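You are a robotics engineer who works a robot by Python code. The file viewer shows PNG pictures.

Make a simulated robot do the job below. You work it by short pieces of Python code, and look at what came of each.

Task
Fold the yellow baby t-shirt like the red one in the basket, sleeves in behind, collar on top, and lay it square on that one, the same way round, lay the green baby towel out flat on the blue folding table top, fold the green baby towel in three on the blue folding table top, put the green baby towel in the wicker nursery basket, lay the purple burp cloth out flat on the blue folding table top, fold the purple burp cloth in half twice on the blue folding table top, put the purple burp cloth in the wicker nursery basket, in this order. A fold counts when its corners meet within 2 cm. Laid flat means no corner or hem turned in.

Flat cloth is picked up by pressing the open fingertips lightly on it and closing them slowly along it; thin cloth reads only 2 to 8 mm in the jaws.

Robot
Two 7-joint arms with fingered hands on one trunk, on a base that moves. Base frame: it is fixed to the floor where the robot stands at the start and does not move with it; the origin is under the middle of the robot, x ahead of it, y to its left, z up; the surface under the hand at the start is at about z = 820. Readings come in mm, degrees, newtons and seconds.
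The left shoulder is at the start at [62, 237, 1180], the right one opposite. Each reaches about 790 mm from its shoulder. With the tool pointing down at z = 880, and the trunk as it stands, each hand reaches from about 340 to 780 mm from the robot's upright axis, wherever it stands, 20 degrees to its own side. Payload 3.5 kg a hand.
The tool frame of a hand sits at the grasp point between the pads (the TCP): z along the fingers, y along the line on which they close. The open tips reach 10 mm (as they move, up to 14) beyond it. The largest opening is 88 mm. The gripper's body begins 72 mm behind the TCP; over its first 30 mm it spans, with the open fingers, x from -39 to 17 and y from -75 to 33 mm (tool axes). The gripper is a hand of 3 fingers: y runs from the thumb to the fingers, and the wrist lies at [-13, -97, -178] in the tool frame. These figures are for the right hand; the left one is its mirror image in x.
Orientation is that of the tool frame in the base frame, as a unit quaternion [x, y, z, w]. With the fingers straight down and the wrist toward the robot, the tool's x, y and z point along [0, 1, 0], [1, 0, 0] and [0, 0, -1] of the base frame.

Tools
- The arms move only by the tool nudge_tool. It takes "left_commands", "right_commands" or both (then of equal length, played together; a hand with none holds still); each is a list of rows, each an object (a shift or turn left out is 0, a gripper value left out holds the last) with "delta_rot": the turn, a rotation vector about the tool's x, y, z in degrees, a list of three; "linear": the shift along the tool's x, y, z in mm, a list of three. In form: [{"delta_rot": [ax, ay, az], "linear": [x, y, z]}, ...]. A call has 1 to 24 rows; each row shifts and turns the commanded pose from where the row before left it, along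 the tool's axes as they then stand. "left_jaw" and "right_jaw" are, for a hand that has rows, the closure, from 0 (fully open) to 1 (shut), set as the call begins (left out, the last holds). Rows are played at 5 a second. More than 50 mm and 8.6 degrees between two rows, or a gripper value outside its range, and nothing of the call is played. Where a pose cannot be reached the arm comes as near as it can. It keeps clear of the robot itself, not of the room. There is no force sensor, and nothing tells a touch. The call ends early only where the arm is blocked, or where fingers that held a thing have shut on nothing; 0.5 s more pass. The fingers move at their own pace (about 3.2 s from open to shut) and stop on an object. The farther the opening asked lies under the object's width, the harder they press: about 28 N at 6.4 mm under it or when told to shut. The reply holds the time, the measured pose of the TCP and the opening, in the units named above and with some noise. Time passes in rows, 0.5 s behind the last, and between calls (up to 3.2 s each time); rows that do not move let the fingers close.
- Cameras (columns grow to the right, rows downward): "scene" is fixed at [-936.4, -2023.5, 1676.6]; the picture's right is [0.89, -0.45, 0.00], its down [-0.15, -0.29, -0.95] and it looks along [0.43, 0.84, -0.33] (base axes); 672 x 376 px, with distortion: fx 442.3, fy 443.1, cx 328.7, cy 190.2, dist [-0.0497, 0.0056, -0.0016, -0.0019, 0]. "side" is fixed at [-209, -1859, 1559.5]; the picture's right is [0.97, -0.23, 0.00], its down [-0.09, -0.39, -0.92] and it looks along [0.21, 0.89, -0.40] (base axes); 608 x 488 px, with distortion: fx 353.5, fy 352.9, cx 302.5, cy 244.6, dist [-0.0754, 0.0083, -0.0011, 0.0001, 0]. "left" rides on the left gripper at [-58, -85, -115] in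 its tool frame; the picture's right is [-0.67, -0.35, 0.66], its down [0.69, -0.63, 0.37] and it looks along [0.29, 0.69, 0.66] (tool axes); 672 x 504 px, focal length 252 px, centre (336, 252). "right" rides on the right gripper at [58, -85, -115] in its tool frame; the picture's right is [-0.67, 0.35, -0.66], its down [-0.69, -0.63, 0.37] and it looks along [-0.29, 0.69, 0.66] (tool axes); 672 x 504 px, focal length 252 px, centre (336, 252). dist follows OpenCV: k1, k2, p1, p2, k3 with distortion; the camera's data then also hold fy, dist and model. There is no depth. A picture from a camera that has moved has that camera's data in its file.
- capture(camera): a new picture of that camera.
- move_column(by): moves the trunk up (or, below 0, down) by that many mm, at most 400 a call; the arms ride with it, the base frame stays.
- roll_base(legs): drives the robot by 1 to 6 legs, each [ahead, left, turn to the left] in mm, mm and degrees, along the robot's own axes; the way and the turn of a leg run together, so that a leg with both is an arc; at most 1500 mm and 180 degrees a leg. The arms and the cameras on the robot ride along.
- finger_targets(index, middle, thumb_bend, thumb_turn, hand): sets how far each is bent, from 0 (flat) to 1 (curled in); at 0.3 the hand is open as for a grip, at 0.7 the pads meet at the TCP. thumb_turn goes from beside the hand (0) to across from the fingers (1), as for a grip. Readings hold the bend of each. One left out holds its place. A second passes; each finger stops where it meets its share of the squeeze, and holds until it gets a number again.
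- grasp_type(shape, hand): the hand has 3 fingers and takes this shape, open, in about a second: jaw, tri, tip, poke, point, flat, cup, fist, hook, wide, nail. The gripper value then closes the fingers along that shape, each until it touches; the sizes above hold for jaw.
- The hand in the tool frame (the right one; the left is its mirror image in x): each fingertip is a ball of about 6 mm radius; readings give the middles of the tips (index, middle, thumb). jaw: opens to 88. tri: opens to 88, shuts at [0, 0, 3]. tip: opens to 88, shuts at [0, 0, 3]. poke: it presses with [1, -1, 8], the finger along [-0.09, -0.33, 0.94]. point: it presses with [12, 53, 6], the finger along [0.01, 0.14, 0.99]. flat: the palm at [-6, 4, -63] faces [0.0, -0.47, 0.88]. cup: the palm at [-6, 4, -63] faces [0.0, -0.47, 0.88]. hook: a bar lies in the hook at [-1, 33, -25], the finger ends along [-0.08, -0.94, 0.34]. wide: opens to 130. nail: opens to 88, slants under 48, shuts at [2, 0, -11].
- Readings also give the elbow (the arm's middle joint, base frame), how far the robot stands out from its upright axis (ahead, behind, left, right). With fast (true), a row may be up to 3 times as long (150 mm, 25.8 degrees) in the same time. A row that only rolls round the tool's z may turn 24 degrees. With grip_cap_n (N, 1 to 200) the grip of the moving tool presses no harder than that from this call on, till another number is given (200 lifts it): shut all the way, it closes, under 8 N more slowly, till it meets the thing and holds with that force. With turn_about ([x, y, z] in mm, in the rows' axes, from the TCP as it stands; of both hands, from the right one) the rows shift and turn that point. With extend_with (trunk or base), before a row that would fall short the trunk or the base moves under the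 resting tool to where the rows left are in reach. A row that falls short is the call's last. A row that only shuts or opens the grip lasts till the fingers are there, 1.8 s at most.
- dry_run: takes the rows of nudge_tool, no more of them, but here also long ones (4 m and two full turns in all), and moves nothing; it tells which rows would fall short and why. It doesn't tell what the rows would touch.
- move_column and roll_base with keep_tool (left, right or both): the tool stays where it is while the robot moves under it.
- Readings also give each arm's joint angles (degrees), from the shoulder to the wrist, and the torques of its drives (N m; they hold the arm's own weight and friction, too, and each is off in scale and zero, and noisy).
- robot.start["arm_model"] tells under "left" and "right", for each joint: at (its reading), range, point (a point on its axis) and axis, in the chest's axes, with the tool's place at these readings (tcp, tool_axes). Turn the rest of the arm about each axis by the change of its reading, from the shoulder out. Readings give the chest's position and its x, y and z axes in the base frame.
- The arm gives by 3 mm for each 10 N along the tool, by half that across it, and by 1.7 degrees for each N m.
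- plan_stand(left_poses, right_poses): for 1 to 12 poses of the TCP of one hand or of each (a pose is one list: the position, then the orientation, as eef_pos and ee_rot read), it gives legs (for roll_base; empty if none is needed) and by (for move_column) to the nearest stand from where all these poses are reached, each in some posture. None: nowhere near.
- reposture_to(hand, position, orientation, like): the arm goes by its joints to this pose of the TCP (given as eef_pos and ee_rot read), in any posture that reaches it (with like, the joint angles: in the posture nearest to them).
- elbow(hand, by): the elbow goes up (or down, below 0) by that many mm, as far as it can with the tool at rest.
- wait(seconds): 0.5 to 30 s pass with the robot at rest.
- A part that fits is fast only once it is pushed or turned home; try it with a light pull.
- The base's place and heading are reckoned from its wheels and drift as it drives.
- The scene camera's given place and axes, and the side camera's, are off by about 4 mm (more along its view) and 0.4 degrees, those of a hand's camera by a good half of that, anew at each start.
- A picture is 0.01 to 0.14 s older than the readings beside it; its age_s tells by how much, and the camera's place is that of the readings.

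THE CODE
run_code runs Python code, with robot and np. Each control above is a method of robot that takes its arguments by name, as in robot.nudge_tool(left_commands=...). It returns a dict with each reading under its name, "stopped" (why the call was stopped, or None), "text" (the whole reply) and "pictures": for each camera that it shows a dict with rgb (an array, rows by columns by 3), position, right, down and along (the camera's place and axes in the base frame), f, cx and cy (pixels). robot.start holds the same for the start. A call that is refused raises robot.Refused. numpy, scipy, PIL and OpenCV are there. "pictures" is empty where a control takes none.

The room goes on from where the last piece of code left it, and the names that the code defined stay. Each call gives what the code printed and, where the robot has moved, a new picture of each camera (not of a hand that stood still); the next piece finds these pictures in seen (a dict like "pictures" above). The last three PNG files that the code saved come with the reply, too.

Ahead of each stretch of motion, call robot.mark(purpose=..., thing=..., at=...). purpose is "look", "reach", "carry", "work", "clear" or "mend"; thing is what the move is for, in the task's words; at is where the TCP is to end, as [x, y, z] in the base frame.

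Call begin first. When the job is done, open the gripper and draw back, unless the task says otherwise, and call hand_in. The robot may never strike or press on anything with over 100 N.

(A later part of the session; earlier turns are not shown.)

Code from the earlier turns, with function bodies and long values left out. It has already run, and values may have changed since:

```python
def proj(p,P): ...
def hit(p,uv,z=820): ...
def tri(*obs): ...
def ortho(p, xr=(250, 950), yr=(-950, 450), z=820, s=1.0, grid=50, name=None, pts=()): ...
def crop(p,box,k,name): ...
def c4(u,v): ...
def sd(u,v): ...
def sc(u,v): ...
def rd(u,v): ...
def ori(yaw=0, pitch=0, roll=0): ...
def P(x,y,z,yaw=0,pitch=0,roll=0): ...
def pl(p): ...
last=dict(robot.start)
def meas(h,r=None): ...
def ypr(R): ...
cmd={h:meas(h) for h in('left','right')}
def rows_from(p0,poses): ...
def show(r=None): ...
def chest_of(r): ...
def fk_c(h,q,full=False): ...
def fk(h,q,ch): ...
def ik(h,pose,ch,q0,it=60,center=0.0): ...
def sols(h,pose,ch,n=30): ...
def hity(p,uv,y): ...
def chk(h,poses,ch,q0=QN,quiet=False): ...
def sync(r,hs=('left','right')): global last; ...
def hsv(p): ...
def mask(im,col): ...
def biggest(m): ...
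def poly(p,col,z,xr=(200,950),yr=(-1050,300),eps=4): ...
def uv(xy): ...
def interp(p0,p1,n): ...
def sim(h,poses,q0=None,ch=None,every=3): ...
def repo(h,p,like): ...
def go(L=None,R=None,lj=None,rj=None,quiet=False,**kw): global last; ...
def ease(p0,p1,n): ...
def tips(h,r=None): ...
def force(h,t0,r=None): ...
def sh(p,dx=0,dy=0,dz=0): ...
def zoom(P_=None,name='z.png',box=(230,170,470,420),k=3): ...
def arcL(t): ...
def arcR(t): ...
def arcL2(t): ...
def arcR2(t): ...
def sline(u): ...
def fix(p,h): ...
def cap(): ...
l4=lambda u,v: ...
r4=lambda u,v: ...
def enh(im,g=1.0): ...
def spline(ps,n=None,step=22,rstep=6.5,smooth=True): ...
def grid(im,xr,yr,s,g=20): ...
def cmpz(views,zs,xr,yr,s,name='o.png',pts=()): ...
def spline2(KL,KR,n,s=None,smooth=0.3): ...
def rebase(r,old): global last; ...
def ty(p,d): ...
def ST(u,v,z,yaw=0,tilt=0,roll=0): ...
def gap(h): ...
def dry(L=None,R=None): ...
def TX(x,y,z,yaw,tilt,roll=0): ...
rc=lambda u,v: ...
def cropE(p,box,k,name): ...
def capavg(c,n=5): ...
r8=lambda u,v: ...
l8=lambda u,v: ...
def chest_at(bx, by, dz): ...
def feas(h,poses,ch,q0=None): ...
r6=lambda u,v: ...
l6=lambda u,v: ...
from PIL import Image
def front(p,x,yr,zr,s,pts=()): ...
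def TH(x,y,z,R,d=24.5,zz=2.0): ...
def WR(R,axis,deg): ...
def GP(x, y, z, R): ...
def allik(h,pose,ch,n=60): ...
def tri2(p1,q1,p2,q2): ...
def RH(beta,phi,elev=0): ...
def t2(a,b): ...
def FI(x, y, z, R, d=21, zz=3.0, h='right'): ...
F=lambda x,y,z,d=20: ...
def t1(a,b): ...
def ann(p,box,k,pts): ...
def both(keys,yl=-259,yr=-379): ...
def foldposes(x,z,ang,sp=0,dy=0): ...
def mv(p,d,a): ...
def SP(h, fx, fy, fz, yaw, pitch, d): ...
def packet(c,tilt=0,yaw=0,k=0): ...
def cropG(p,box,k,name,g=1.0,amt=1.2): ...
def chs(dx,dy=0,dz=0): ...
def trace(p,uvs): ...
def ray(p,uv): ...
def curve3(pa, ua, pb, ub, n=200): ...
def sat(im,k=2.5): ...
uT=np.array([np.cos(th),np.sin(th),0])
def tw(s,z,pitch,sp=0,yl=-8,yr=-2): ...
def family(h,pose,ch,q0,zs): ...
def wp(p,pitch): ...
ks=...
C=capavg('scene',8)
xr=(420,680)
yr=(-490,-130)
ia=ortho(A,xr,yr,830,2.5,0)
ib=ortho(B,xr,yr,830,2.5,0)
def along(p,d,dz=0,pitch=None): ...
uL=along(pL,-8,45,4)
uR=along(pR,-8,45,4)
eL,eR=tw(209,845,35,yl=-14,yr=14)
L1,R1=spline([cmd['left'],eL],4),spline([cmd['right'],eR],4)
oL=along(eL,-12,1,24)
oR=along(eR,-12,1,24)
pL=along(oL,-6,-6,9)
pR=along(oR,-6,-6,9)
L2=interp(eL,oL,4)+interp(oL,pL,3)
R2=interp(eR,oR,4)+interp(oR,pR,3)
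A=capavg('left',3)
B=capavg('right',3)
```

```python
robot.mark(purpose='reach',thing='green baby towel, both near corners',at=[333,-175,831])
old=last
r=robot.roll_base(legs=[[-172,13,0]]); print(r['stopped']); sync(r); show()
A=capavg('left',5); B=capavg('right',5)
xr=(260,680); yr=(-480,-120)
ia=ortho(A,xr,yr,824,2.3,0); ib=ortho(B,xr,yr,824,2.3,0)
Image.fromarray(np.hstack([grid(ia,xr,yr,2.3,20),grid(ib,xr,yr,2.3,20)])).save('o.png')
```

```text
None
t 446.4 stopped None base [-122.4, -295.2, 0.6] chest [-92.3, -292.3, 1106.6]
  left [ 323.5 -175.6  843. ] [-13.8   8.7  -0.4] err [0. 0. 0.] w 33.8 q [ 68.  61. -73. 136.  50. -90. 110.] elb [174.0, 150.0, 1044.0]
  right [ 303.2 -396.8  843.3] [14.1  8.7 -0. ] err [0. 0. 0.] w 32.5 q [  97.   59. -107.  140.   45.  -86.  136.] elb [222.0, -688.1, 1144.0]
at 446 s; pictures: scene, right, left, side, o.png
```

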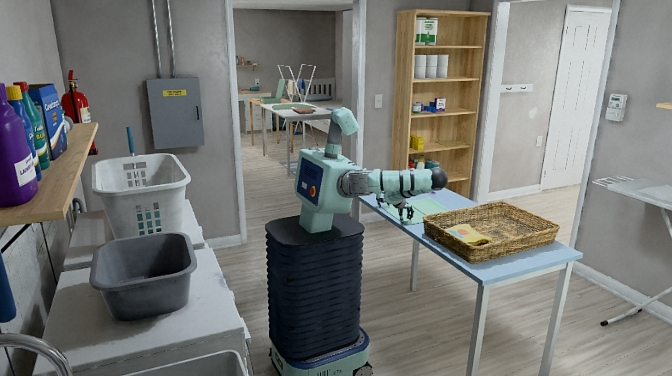

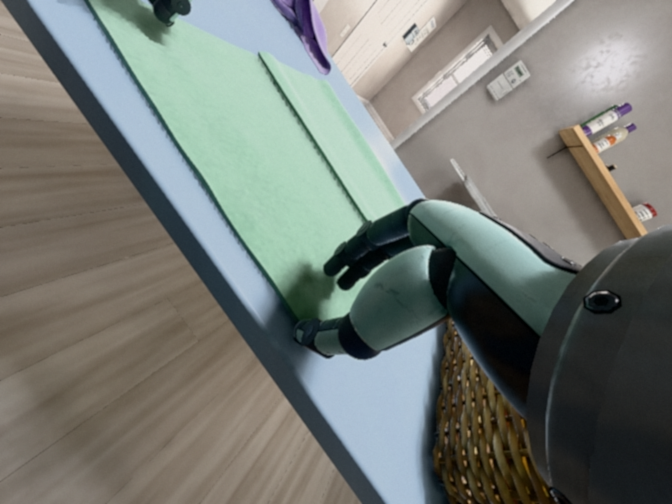

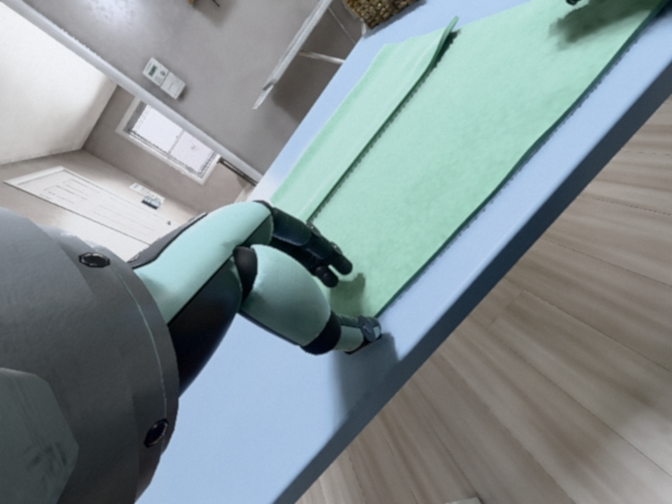

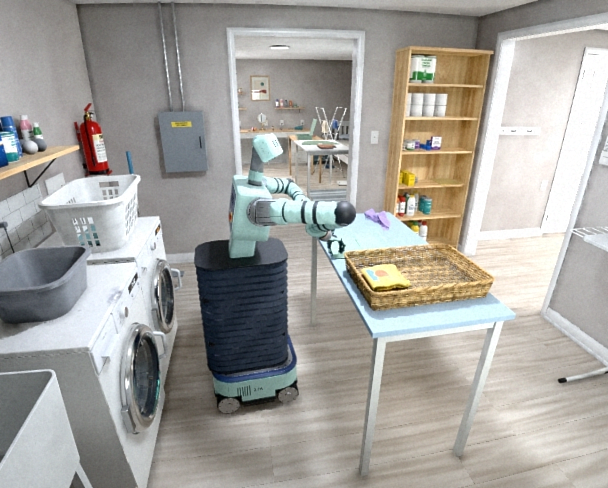

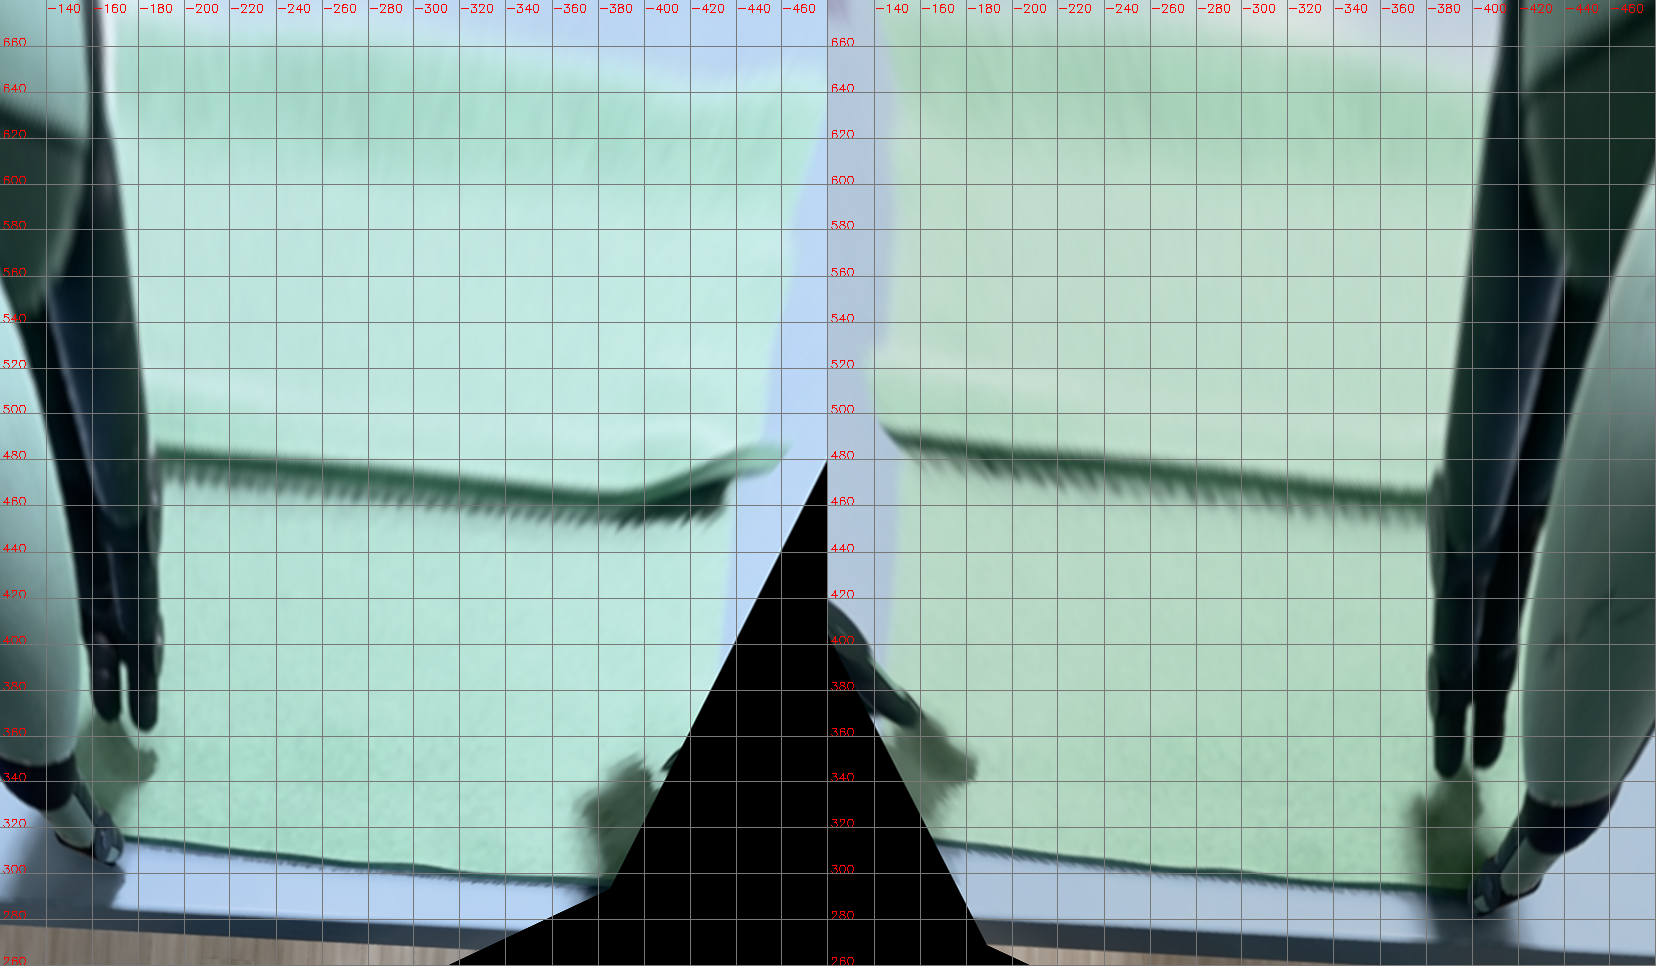

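```python
NL=np.array([313.5,-177,0]); NR=np.array([292.,-399,0])
def tn(s,z,pitch,yl=-8,yr=0):
    a=NL+uT*s; b=NR+uT*s
    return GP(a[0],a[1],z,ori(yl,pitch,0)),GP(b[0],b[1],z,ori(yr,pitch,0))
gl,gr=tn(26.5,827.2,2.4)
L1,R1=spline2([cmd['left'],sh(gl,-2,0,9),gl],[cmd['right'],(gr[0]+np.array([-2,0,9]),ori(3,3,0)),gr],6)
sim('left',L1,every=6); sim('right',R1,every=6)
r=go(L1,R1,quiet=True)
print(tips('left').round(1),tips('right').round(1))
g2L,g2R=tn(39,828.4,1.5)
r=go(interp(gl,g2L,6)+[g2L]*3,interp(gr,g2R,6)+[g2R]*3,lj=1.0,rj=1.0,grip_cap_n=14)
print(gap('left'),gap('right')); print(tips('left').round(1),tips('right').round(1))
```

```text
left [ 339.8 -179.4  830.2] [-8.   2.4  0. ] q [ 71.  56. -74. 128.  60. -94. 113.] e 0 a 0 elb [ 194.  129. 1040.]
   right [ 318.3 -401.4  830.2] [0.  2.4 0. ] q [  99.   54. -106.  132.   61.  -90.  143.] e 0 a 0 elb [ 237. -663. 1145.]
[[ 361.4 -186.9  830.2]
 [ 363.7 -172.5  830.9]
 [ 315.3 -175.4  830. ]] [[ 340.4 -395.9  831.4]
 [ 340.1 -410.8  831. ]
 [ 294.9 -401.4  829.3]]
t 450.3 stopped None base [-122.2, -295.3, 0.6] chest [-93.2, -292.2, 1106.6]
  left [ 351.8 -180.3  833.5] [-7.9  1.5  0. ] err [-0.5  0.2  2.1] w 0.0 q [ 72.  56. -72. 126.  62. -93. 110.] elb [196.0, 126.0, 1045.0]
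  right [ 330.6 -402.3  833.9] [-0.2  1.9  0. ] err [-0.2  0.2  2.5] w 0.0 q [  99.   55. -104.  130.   62.  -88.  140.] elb [234.0, -668.0, 1147.0]
13.2 12.8
[[ 352.  -187.3  830.3]
 [ 353.9 -172.5  831.1]
 [ 339.6 -180.1  830.4]] [[ 333.7 -397.1  829.8]
 [ 333.6 -412.5  829.5]
 [ 320.8 -402.1  829.4]]
at 450 s; pictures: scene, right, left, side
```

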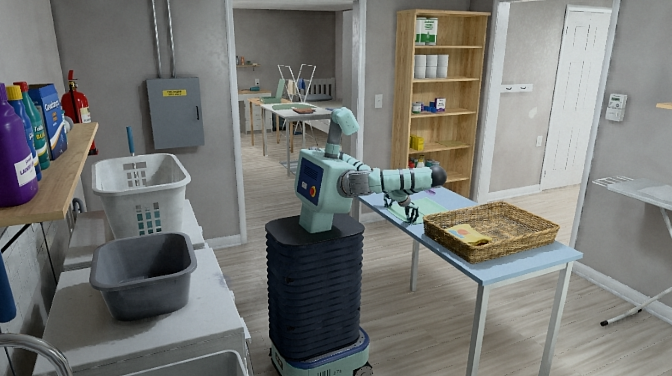

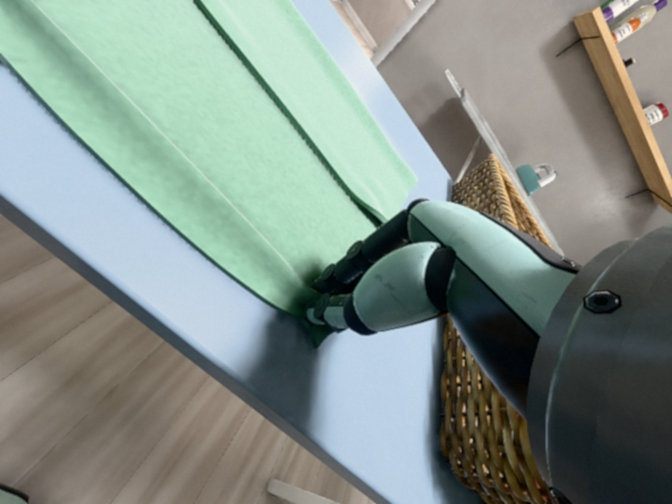

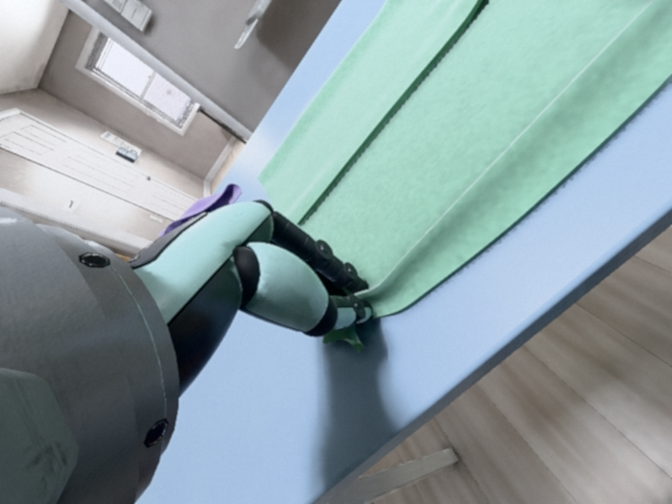

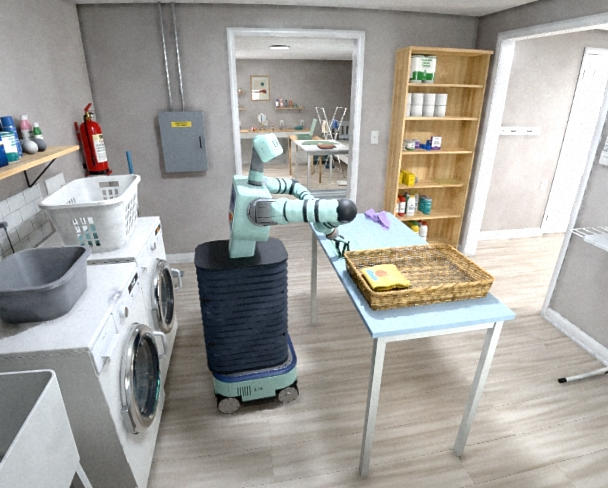

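```python
robot.mark(purpose='work',thing='green baby towel, fold the near third over',at=[580,-201,850])
ks=[tn(50,852,0),tn(78,884,-2),tn(122,924,-5)]
L1,R1=spline2([cmd['left']]+[k[0] for k in ks],[cmd['right']]+[k[1] for k in ks],9)
sim('left',L1,every=9); sim('right',R1,every=9)
r=go(L1,R1)
print(gap('left'),gap('right'))
A=capavg('left',4); B=capavg('right',4)
Image.fromarray(A['rgb']).resize((1344,1008),Image.LANCZOS).save('a.png')
Image.fromarray(B['rgb']).resize((1344,1008),Image.LANCZOS).save('b.png')
xr=(400,700); yr=(-490,-120)
ia=ortho(A,xr,yr,834,2.2,0); ib=ortho(B,xr,yr,834,2.2,0)
Image.fromarray(np.hstack([grid(ia,xr,yr,2.2,20),grid(ib,xr,yr,2.2,20)])).save('o.png')
```

```text
left [ 435.3 -188.1  927. ] [-8. -5. -0.] q [ 87.  52. -66. 104.  87. -92.  91.] e 0 a 0 elb [ 228.   93. 1104.]
   right [ 413.8 -410.1  927. ] [ 0. -5.  0.] q [110.  59. -98. 112.  88. -75. 106.] e 0 a 0 elb [ 219. -670. 1205.]
t 452.7 stopped None base [-122.2, -295.3, 0.6] chest [-91.5, -292.4, 1106.7]
  left [ 435.4 -188.3  927.1] [-7.8 -5.  -0.3] err [ 0.1 -0.2  0.1] w 0.0 q [ 86.  53. -66. 105.  87. -92.  92.] elb [226.0, 94.0, 1105.0]
  right [ 413.1 -409.7  927.8] [-0.2 -4.8  0.2] err [-0.7  0.4  0.8] w 0.0 q [110.  60. -97. 113.  88. -76. 108.] elb [218.0, -673.0, 1207.0]
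11.1 12.8
at 453 s; pictures: scene, right, left, side, a.png, b.png, o.png
```

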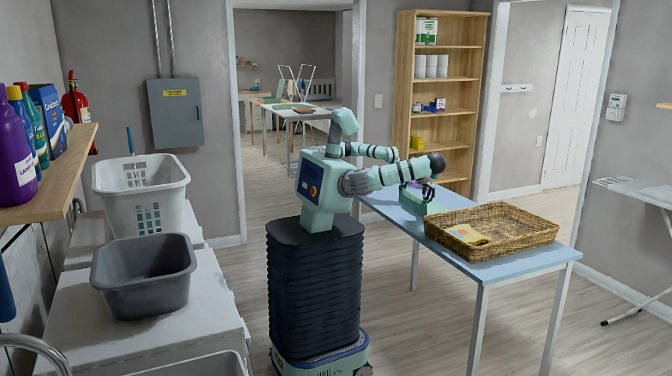

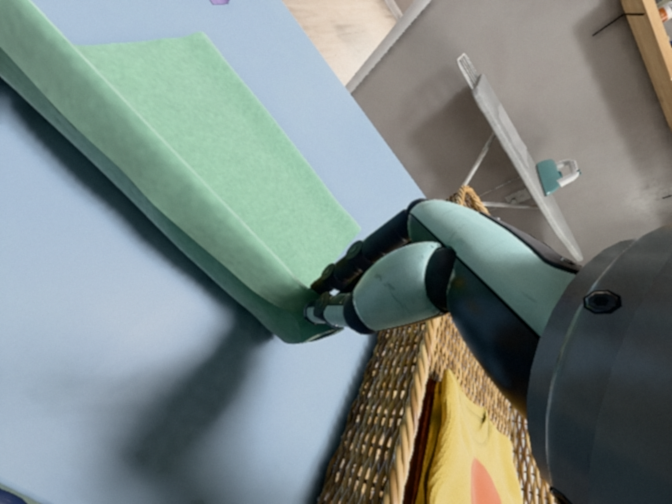

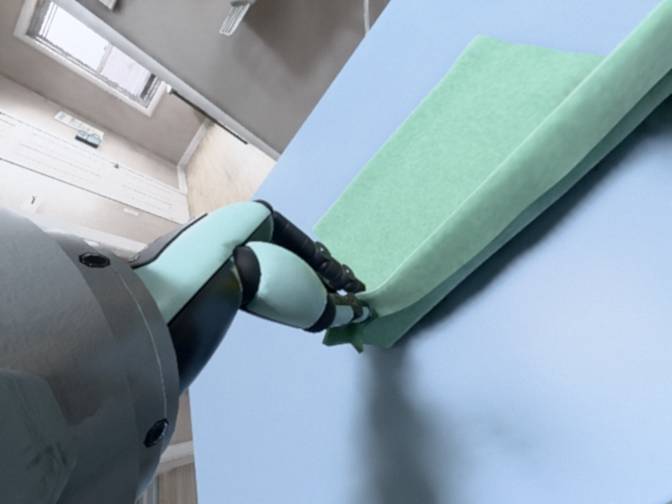

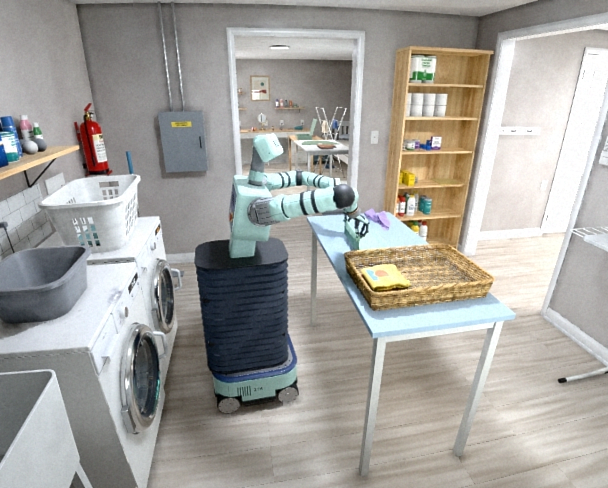

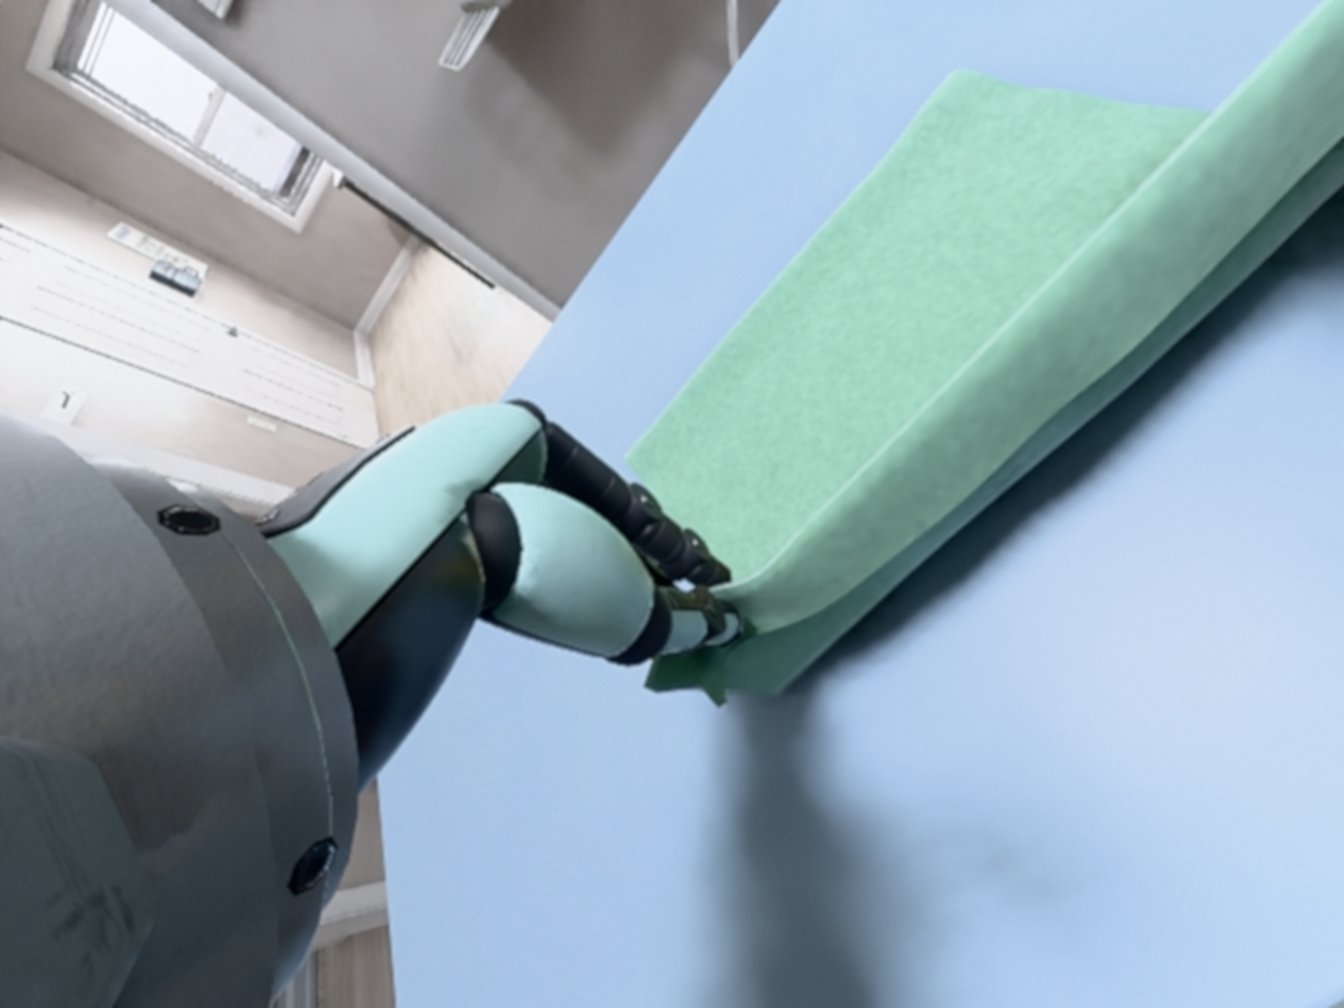

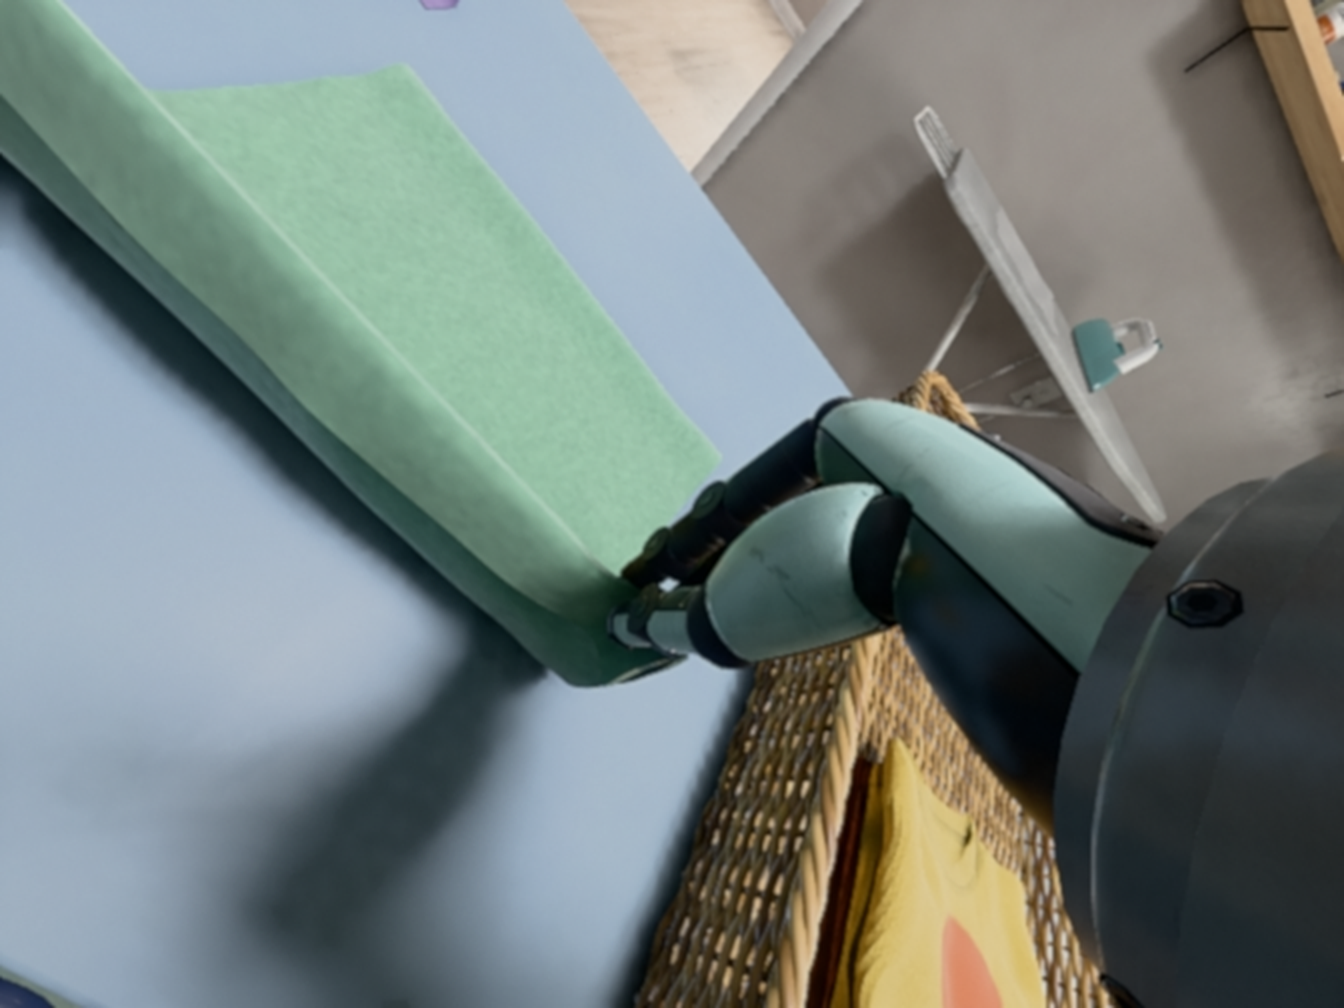

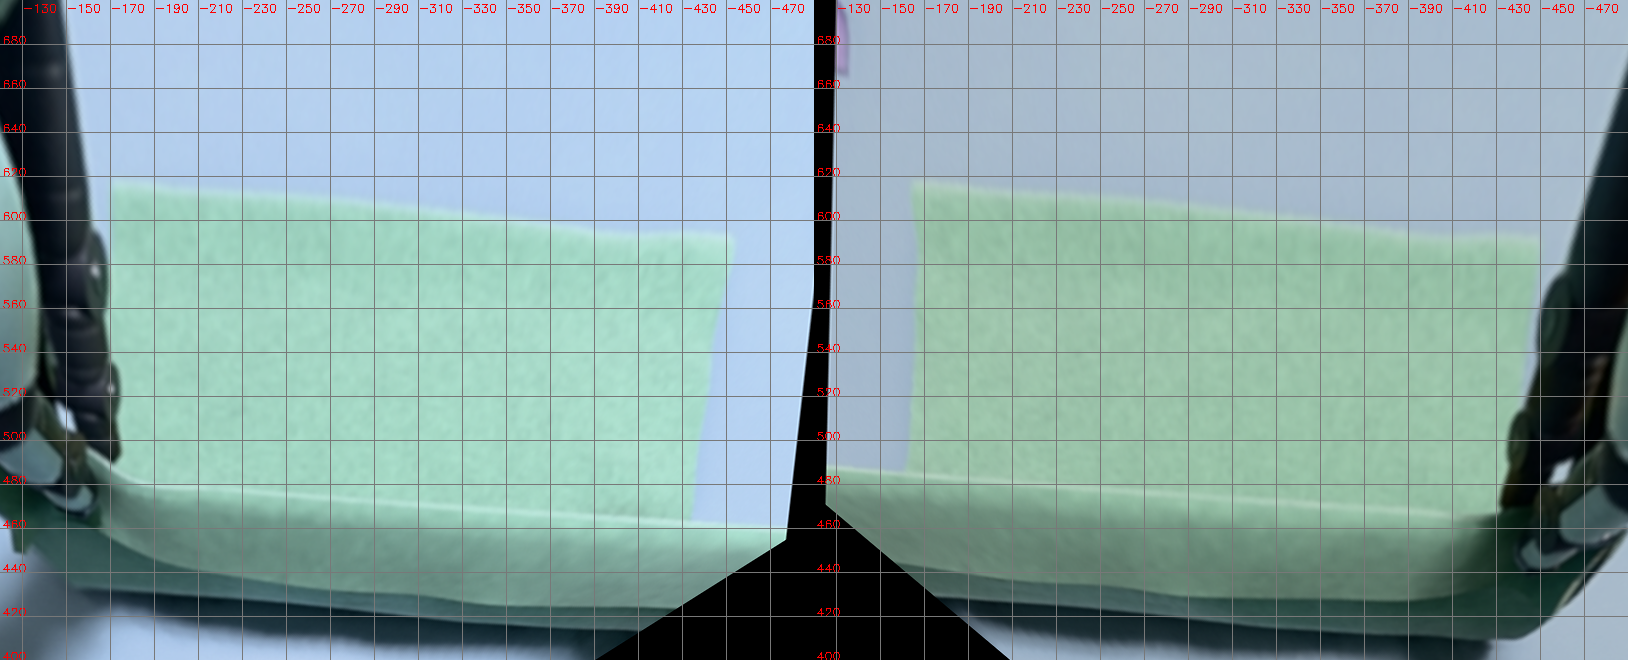

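```python
np.set_printoptions(precision=1,suppress=True)
from PIL import Image
A=capavg('left',3);B=capavg('right',3);S=capavg('side',5);C=capavg('scene',5)
print(type(A),A.keys())
Image.fromarray(np.hstack([A['rgb'],B['rgb']]).astype(np.uint8)).save('ab.png')
Image.fromarray(S['rgb'].astype(np.uint8)).resize((1216,976),Image.LANCZOS).save('s.png')
Image.fromarray(C['rgb'].astype(np.uint8)).resize((1344,752),Image.LANCZOS).save('c.png')
import dis
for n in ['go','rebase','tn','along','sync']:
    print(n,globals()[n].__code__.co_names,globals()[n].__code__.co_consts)
```

```text
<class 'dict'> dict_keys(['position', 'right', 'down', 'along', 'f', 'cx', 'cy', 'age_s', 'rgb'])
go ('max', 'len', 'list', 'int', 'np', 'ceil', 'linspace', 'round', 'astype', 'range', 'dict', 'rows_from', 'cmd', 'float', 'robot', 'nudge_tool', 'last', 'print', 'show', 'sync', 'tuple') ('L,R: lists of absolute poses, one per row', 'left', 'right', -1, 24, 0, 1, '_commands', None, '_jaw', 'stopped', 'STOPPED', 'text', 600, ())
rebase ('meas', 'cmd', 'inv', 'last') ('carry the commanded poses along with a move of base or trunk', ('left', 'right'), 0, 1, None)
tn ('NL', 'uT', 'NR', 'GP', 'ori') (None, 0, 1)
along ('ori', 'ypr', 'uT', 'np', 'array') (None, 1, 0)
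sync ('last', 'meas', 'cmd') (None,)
at 456 s; pictures: ab.png, s.png, c.png
```

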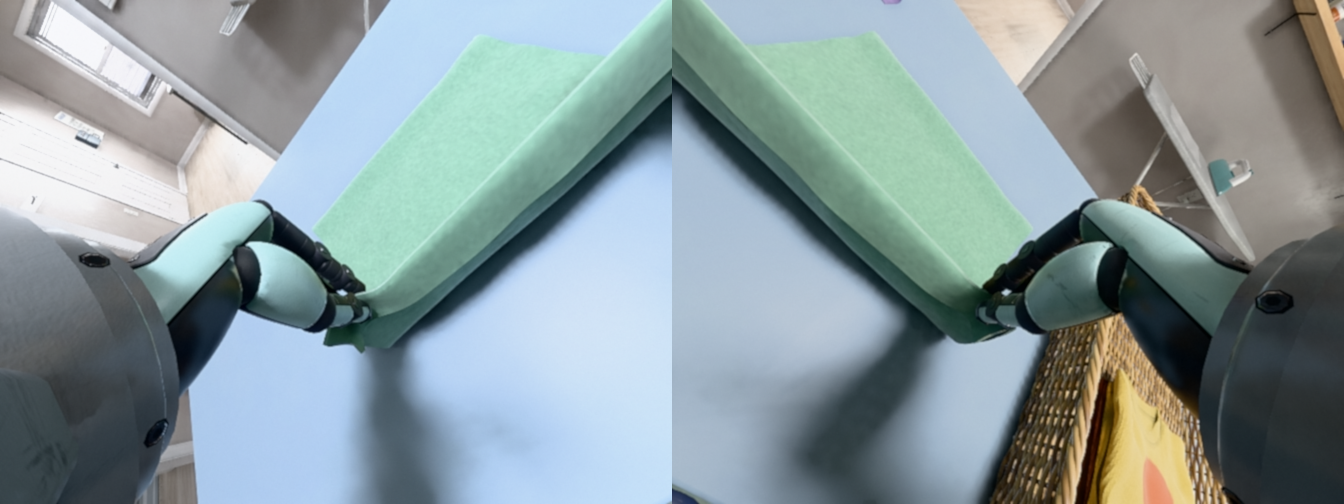

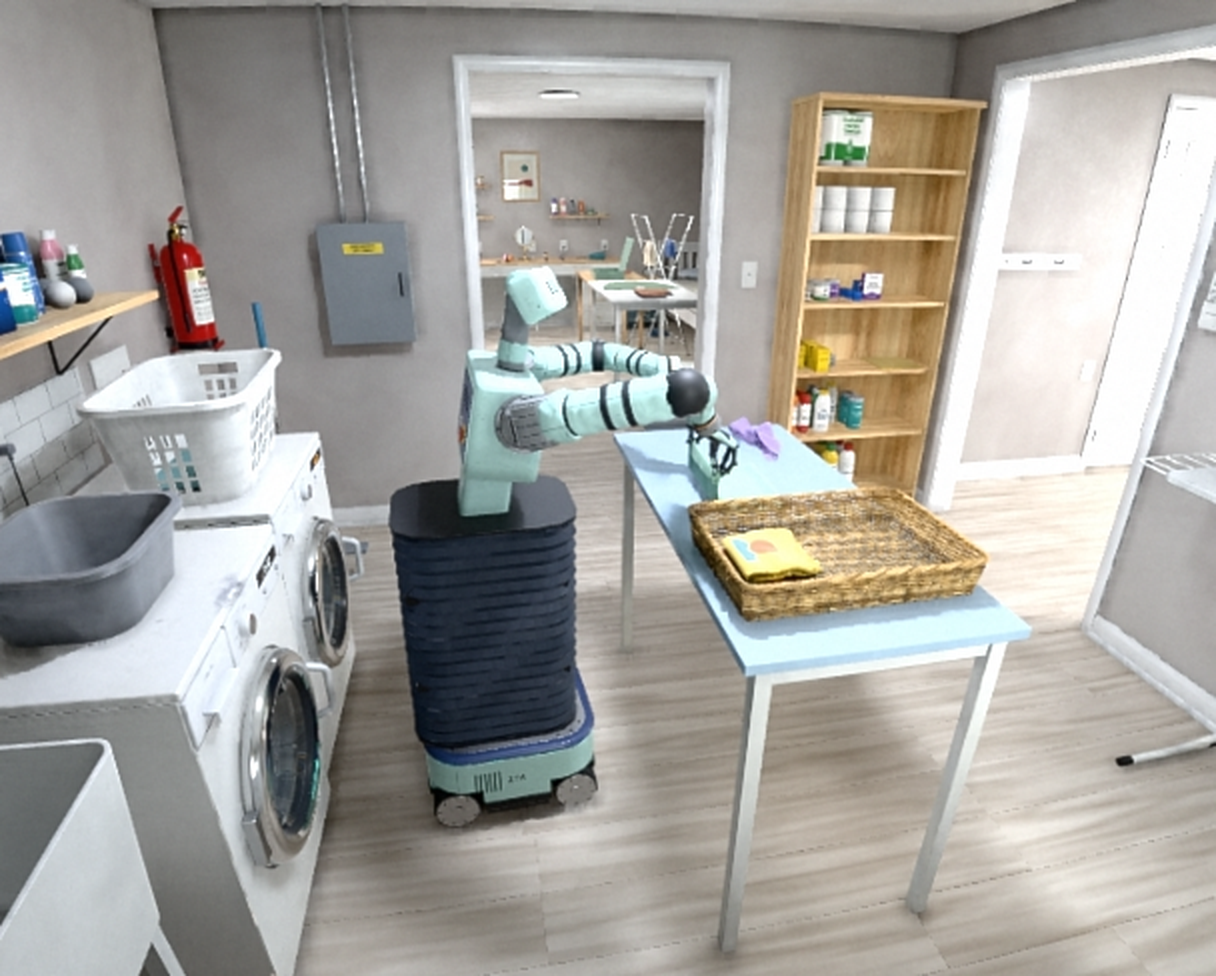

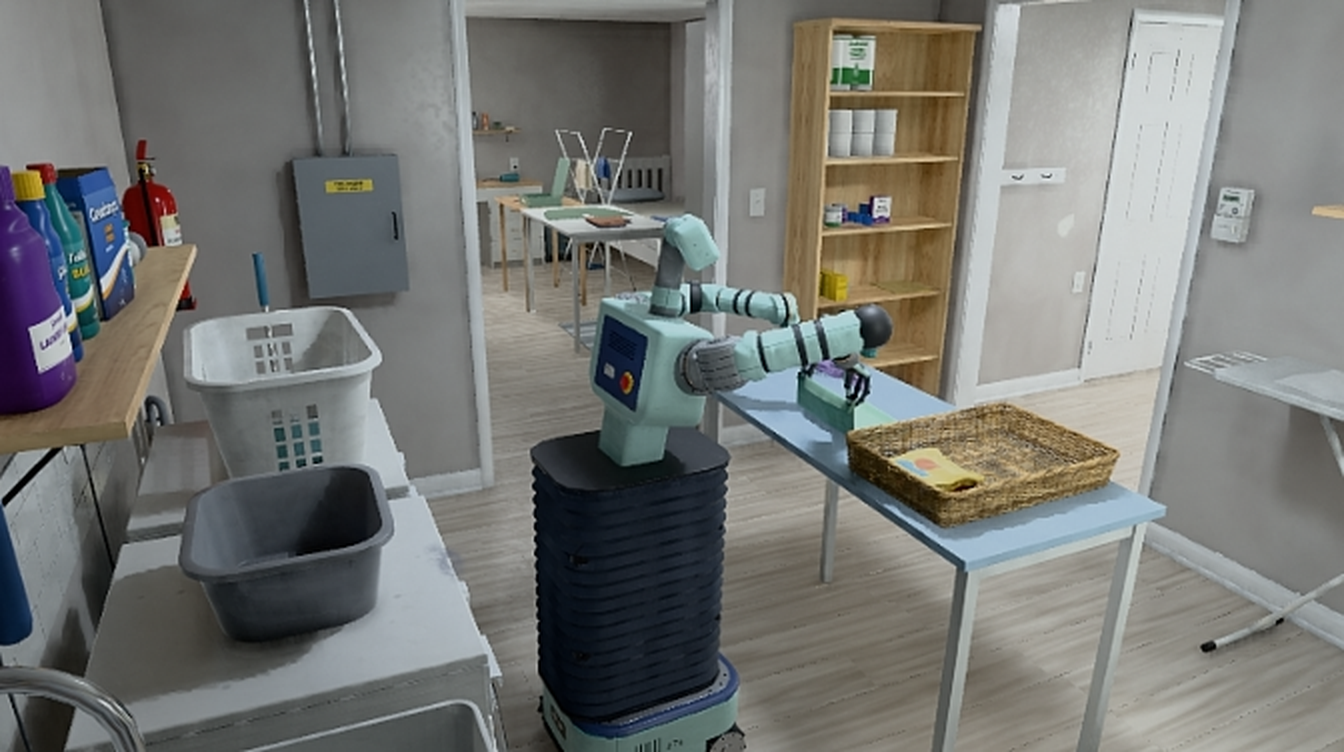

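```python
Lf,Rf=tn(260,852,-15)
robot.mark(purpose='work',thing='green baby towel: fold the near third over',at=[float(v) for v in Rf[0]])
old=last
r=robot.roll_base(legs=[[76,-8,0]])
last=r
show(r)
sync(r)
for h,N in(('left',NL),('right',NR)):
    print(h,np.dot(cmd[h][0][:2]-np.array(N)[:2],uT[:2]))
print(tn(200,924,-5))
```

```text
t 458.1 stopped None base [-45.9, -300.3, 0.2] chest [-14.6, -300.1, 1106.7]
  left [ 511.5 -197.4  927.3] [-7.9 -5.  -0.3] err [76.2 -9.3  0.3] w 0.0 q [ 86.  53. -66. 106.  87. -92.  92.] elb [303.9, 86.0, 1106.0]
  right [ 489.2 -418.4  927.8] [-0.2 -4.8  0.2] err [75.4 -8.3  0.8] w 0.0 q [110.  60. -98. 113.  88. -76. 108.] elb [294.0, -681.0, 1207.0]
left 199.03401556199685
right 198.14667546290627
((array([ 512.9, -195.2,  927. ]), Rotation.from_matrix(array([[ 0.1,  1. , -0.1],
                            [ 1. , -0.1,  0. ],
                            [-0. , -0.1, -1. ]]))), (array([ 491.4, -417.1,  927. ]), Rotation.from_matrix(array([[ 0. ,  1. , -0.1],
                            [ 1. ,  0. ,  0. ],
                            [ 0. , -0.1, -1. ]]))))
at 458 s; pictures: scene, right, left, side
```

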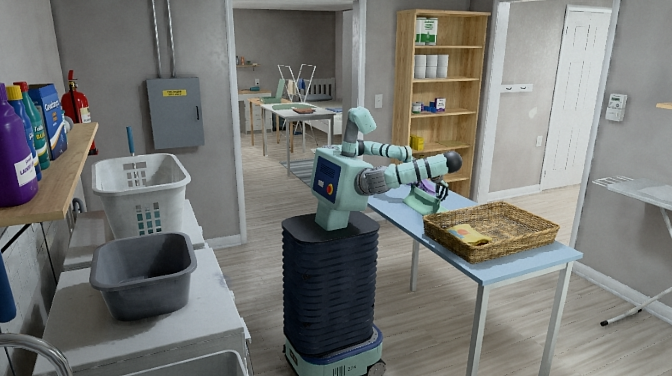

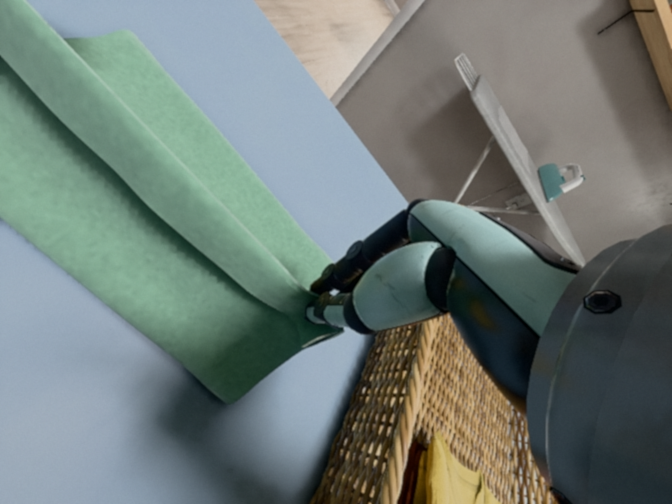

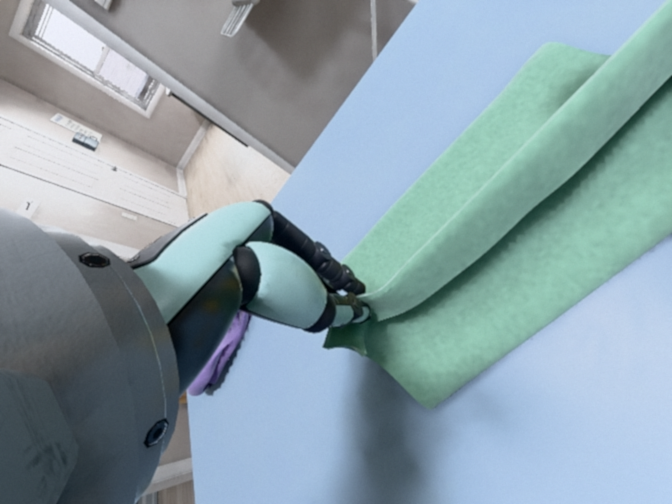

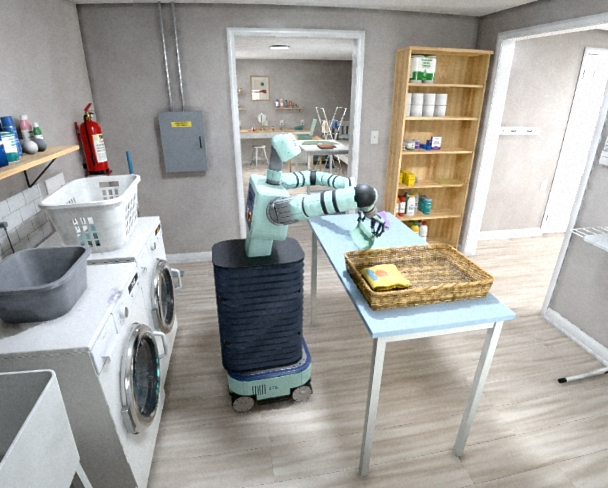

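```python
A=capavg('left',3);B=capavg('right',3)
xr=(400,700);yr=(-500,-100)
ia=grid(ortho(A,xr,yr,828,2.0,0),xr,yr,2.0,20); ib=grid(ortho(B,xr,yr,828,2.0,0),xr,yr,2.0,20)
print(type(ia))
ia=np.array(ia);ib=np.array(ib)
Image.fromarray(np.vstack([ia,ib]).astype(np.uint8)).save('o.png')
def sof(p): 
    p=np.array(p)[:2]; n=np.array([-uT[1],uT[0]])
    return round(float(np.dot(p-np.array(NL)[:2],uT[:2])),1), round(float(np.dot(p-np.array(NL)[:2],n)),1)
for nm,p,uv in [('L near fold corner',A,(432,408)),('R near fold corner',B,(228,404)),('R far corner in A',A,(547,42)),('L far corner in B',B,(127,29))]:
    for z in (826,834):
        h=hit(p,uv,z); print(nm,z,h,sof(h))
```

```text
<class 'numpy.ndarray'>
L near fold corner 826 [ 456.3 -157.2  826. ] (140.4, 32.7)
L near fold corner 834 [ 455.3 -160.2  834. ] (139.7, 29.6)
R near fold corner 826 [ 426.4 -437.5  826. ] (136.1, -249.2)
R near fold corner 834 [ 426.  -434.7  834. ] (135.4, -246.4)
R far corner in A 826 [ 595.4 -461.9  826. ] (306.5, -258.2)
R far corner in A 834 [ 589.5 -454.   834. ] (300.0, -250.9)
L far corner in B 826 [ 621.5 -155.5  826. ] (304.7, 49.3)
L far corner in B 834 [ 614.  -162.9  834. ] (298.0, 41.3)
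at 461 s; pictures: o.png
```

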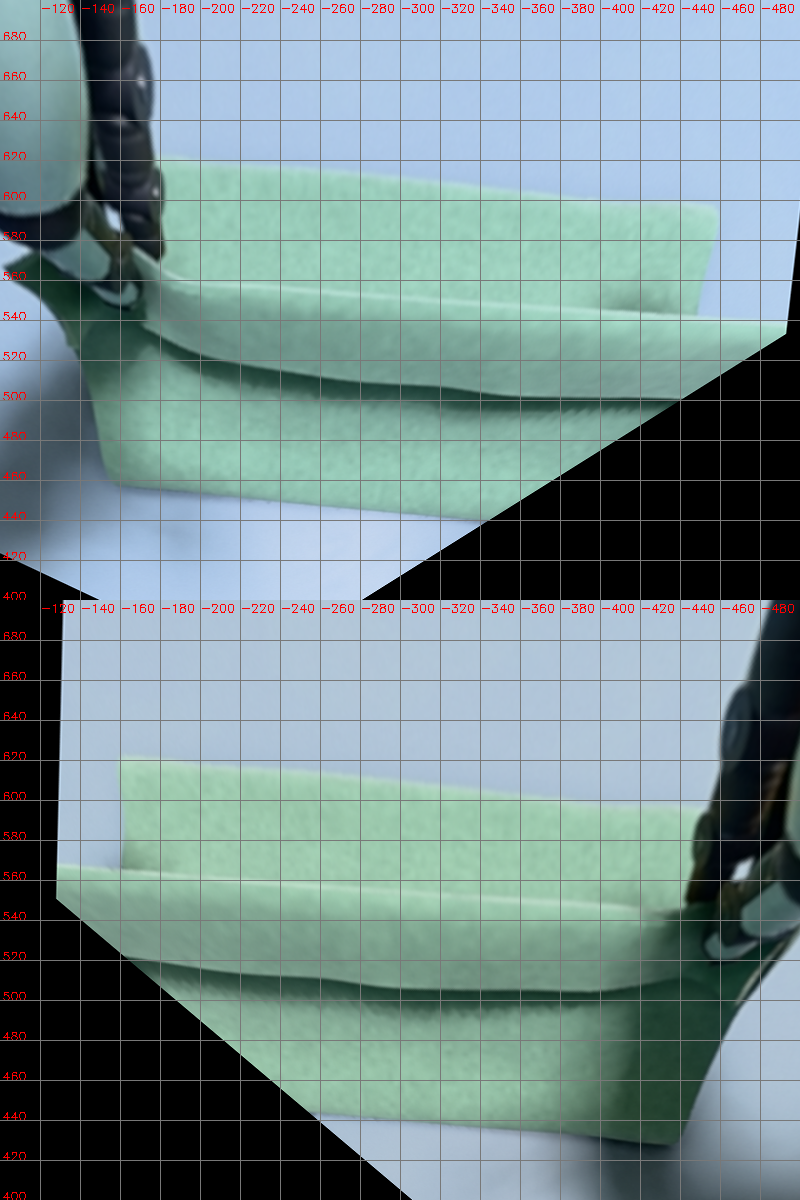

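```python
keys=[tn(228,915,-10),tn(250,888,-18),tn(261,856,-25)]
KL=[cmd['left']]+[k[0] for k in keys]; KR=[cmd['right']]+[k[1] for k in keys]
Lp,Rp=spline2(KL,KR,9)
for p in Lp: print(p[0],ypr(p[1]))
print(dry(Lp,Rp))
print(sim('left',Lp)); print(sim('right',Rp))
```

```text
[ 520.7 -197.4  926. ] [-7.9 -6.4 -0.2]
[ 530.8 -197.5  922.8] [-8.  -8.1 -0.1]
[ 540.7 -197.7  918.2] [-8.  -9.9 -0. ]
[ 550.  -198.3  910.6] [ -8.  -12.8   0. ]
[ 558.3 -199.2  899.7] [ -8.  -15.7  -0. ]
[ 564.5 -199.9  888.6] [ -8.  -18.5  -0. ]
[ 569.2 -200.3  877.9] [ -8. -21.  -0.]
[ 572.6 -200.6  867.7] [ -8.  -23.2   0. ]
[ 574.7 -200.8  858.7] [ -8. -25.   0.]
every row is in reach
left fingertips at the last pose, as now bent (base frame): [[574.0, -206.0, 855.0], [575.0, -190.0, 855.0], [564.0, -198.0, 859.0]]
right fingertips at the last pose, as now bent (base frame): [[555.0, -417.0, 853.0], [554.0, -433.0, 854.0], [543.0, -422.0, 859.0]]
None
   left [ 540.7 -197.7  918.2] [-8.  -9.9 -0. ] q [ 87.  48. -66.  92.  92. -92.  83.] e 0 a 0 elb [ 318.   62. 1099.]
   left [ 564.5 -199.9  888.6] [ -8.  -18.5  -0. ] q [ 88.  40. -67.  74.  99. -93.  73.] e 0 a 0 elb [ 332.   24. 1086.]
   left [ 574.7 -200.8  858.7] [ -8. -25.   0.] q [ 88.  33. -67.  60. 103. -94.  65.] e 0 a 0 elb [ 338.   -9. 1073.]
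[ 87.8  32.7 -67.   60.  102.6 -94.2  65. ]
   right [ 519.2 -419.6  918.2] [-0.  -9.9  0. ] q [108.  56. -97. 101.  96. -73.  95.] e 0 a 0 elb [ 308. -665. 1194.]
   right [ 543.  -421.8  888.6] [  0.  -18.5   0. ] q [104.  49. -96.  85. 107. -74.  81.] e 0 a 0 elb [ 325. -641. 1168.]
   right [ 553.2 -422.7  858.7] [  0. -25.   0.] q [100.  44. -95.  73. 114. -76.  73.] e 0 a 0 elb [ 335. -620. 1142.]
[100.1  43.7 -94.8  73.  114.1 -76.1  72.8]
at 465 s; pictures: scene, side
```

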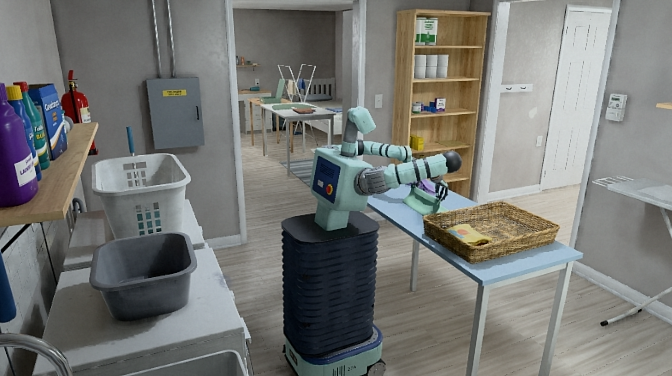

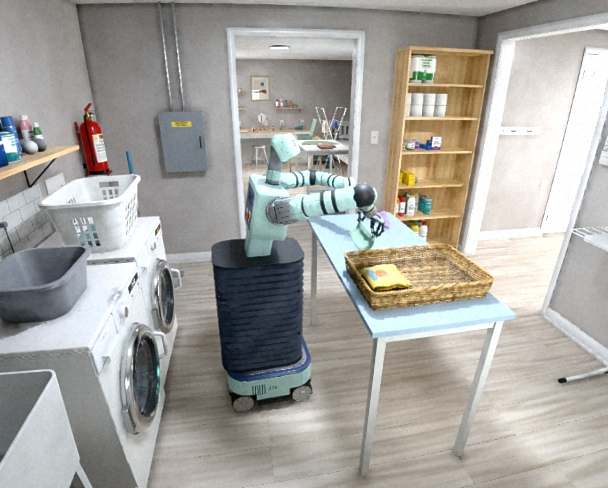

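```python
r=go(Lp,Rp)
A=capavg('left',3);B=capavg('right',3)
xr=(400,700);yr=(-500,-100)
ia=grid(ortho(A,xr,yr,830,2.0,0),xr,yr,2.0,20); ib=grid(ortho(B,xr,yr,830,2.0,0),xr,yr,2.0,20)
Image.fromarray(np.vstack([ia,ib]).astype(np.uint8)).save('o.png')
print(gap('left'),gap('right'))
```

```text
t 470.2 stopped None base [-46.2, -300.3, 0.2] chest [-14.6, -300.2, 1106.7]
  left [ 574.4 -201.4  858.5] [ -7.8 -24.7  -0.1] err [-0.3 -0.6 -0.2] w 0.0 q [ 88.  34. -67.  62. 102. -94.  66.] elb [335.0, -5.0, 1074.0]
  right [ 553.  -422.5  858.6] [  0.  -25.1   0.1] err [-0.2  0.2 -0.1] w 0.0 q [100.  44. -94.  74. 114. -77.  74.] elb [332.0, -623.0, 1142.0]
12.4 13.2
at 470 s; pictures: scene, right, left, side, o.png
```

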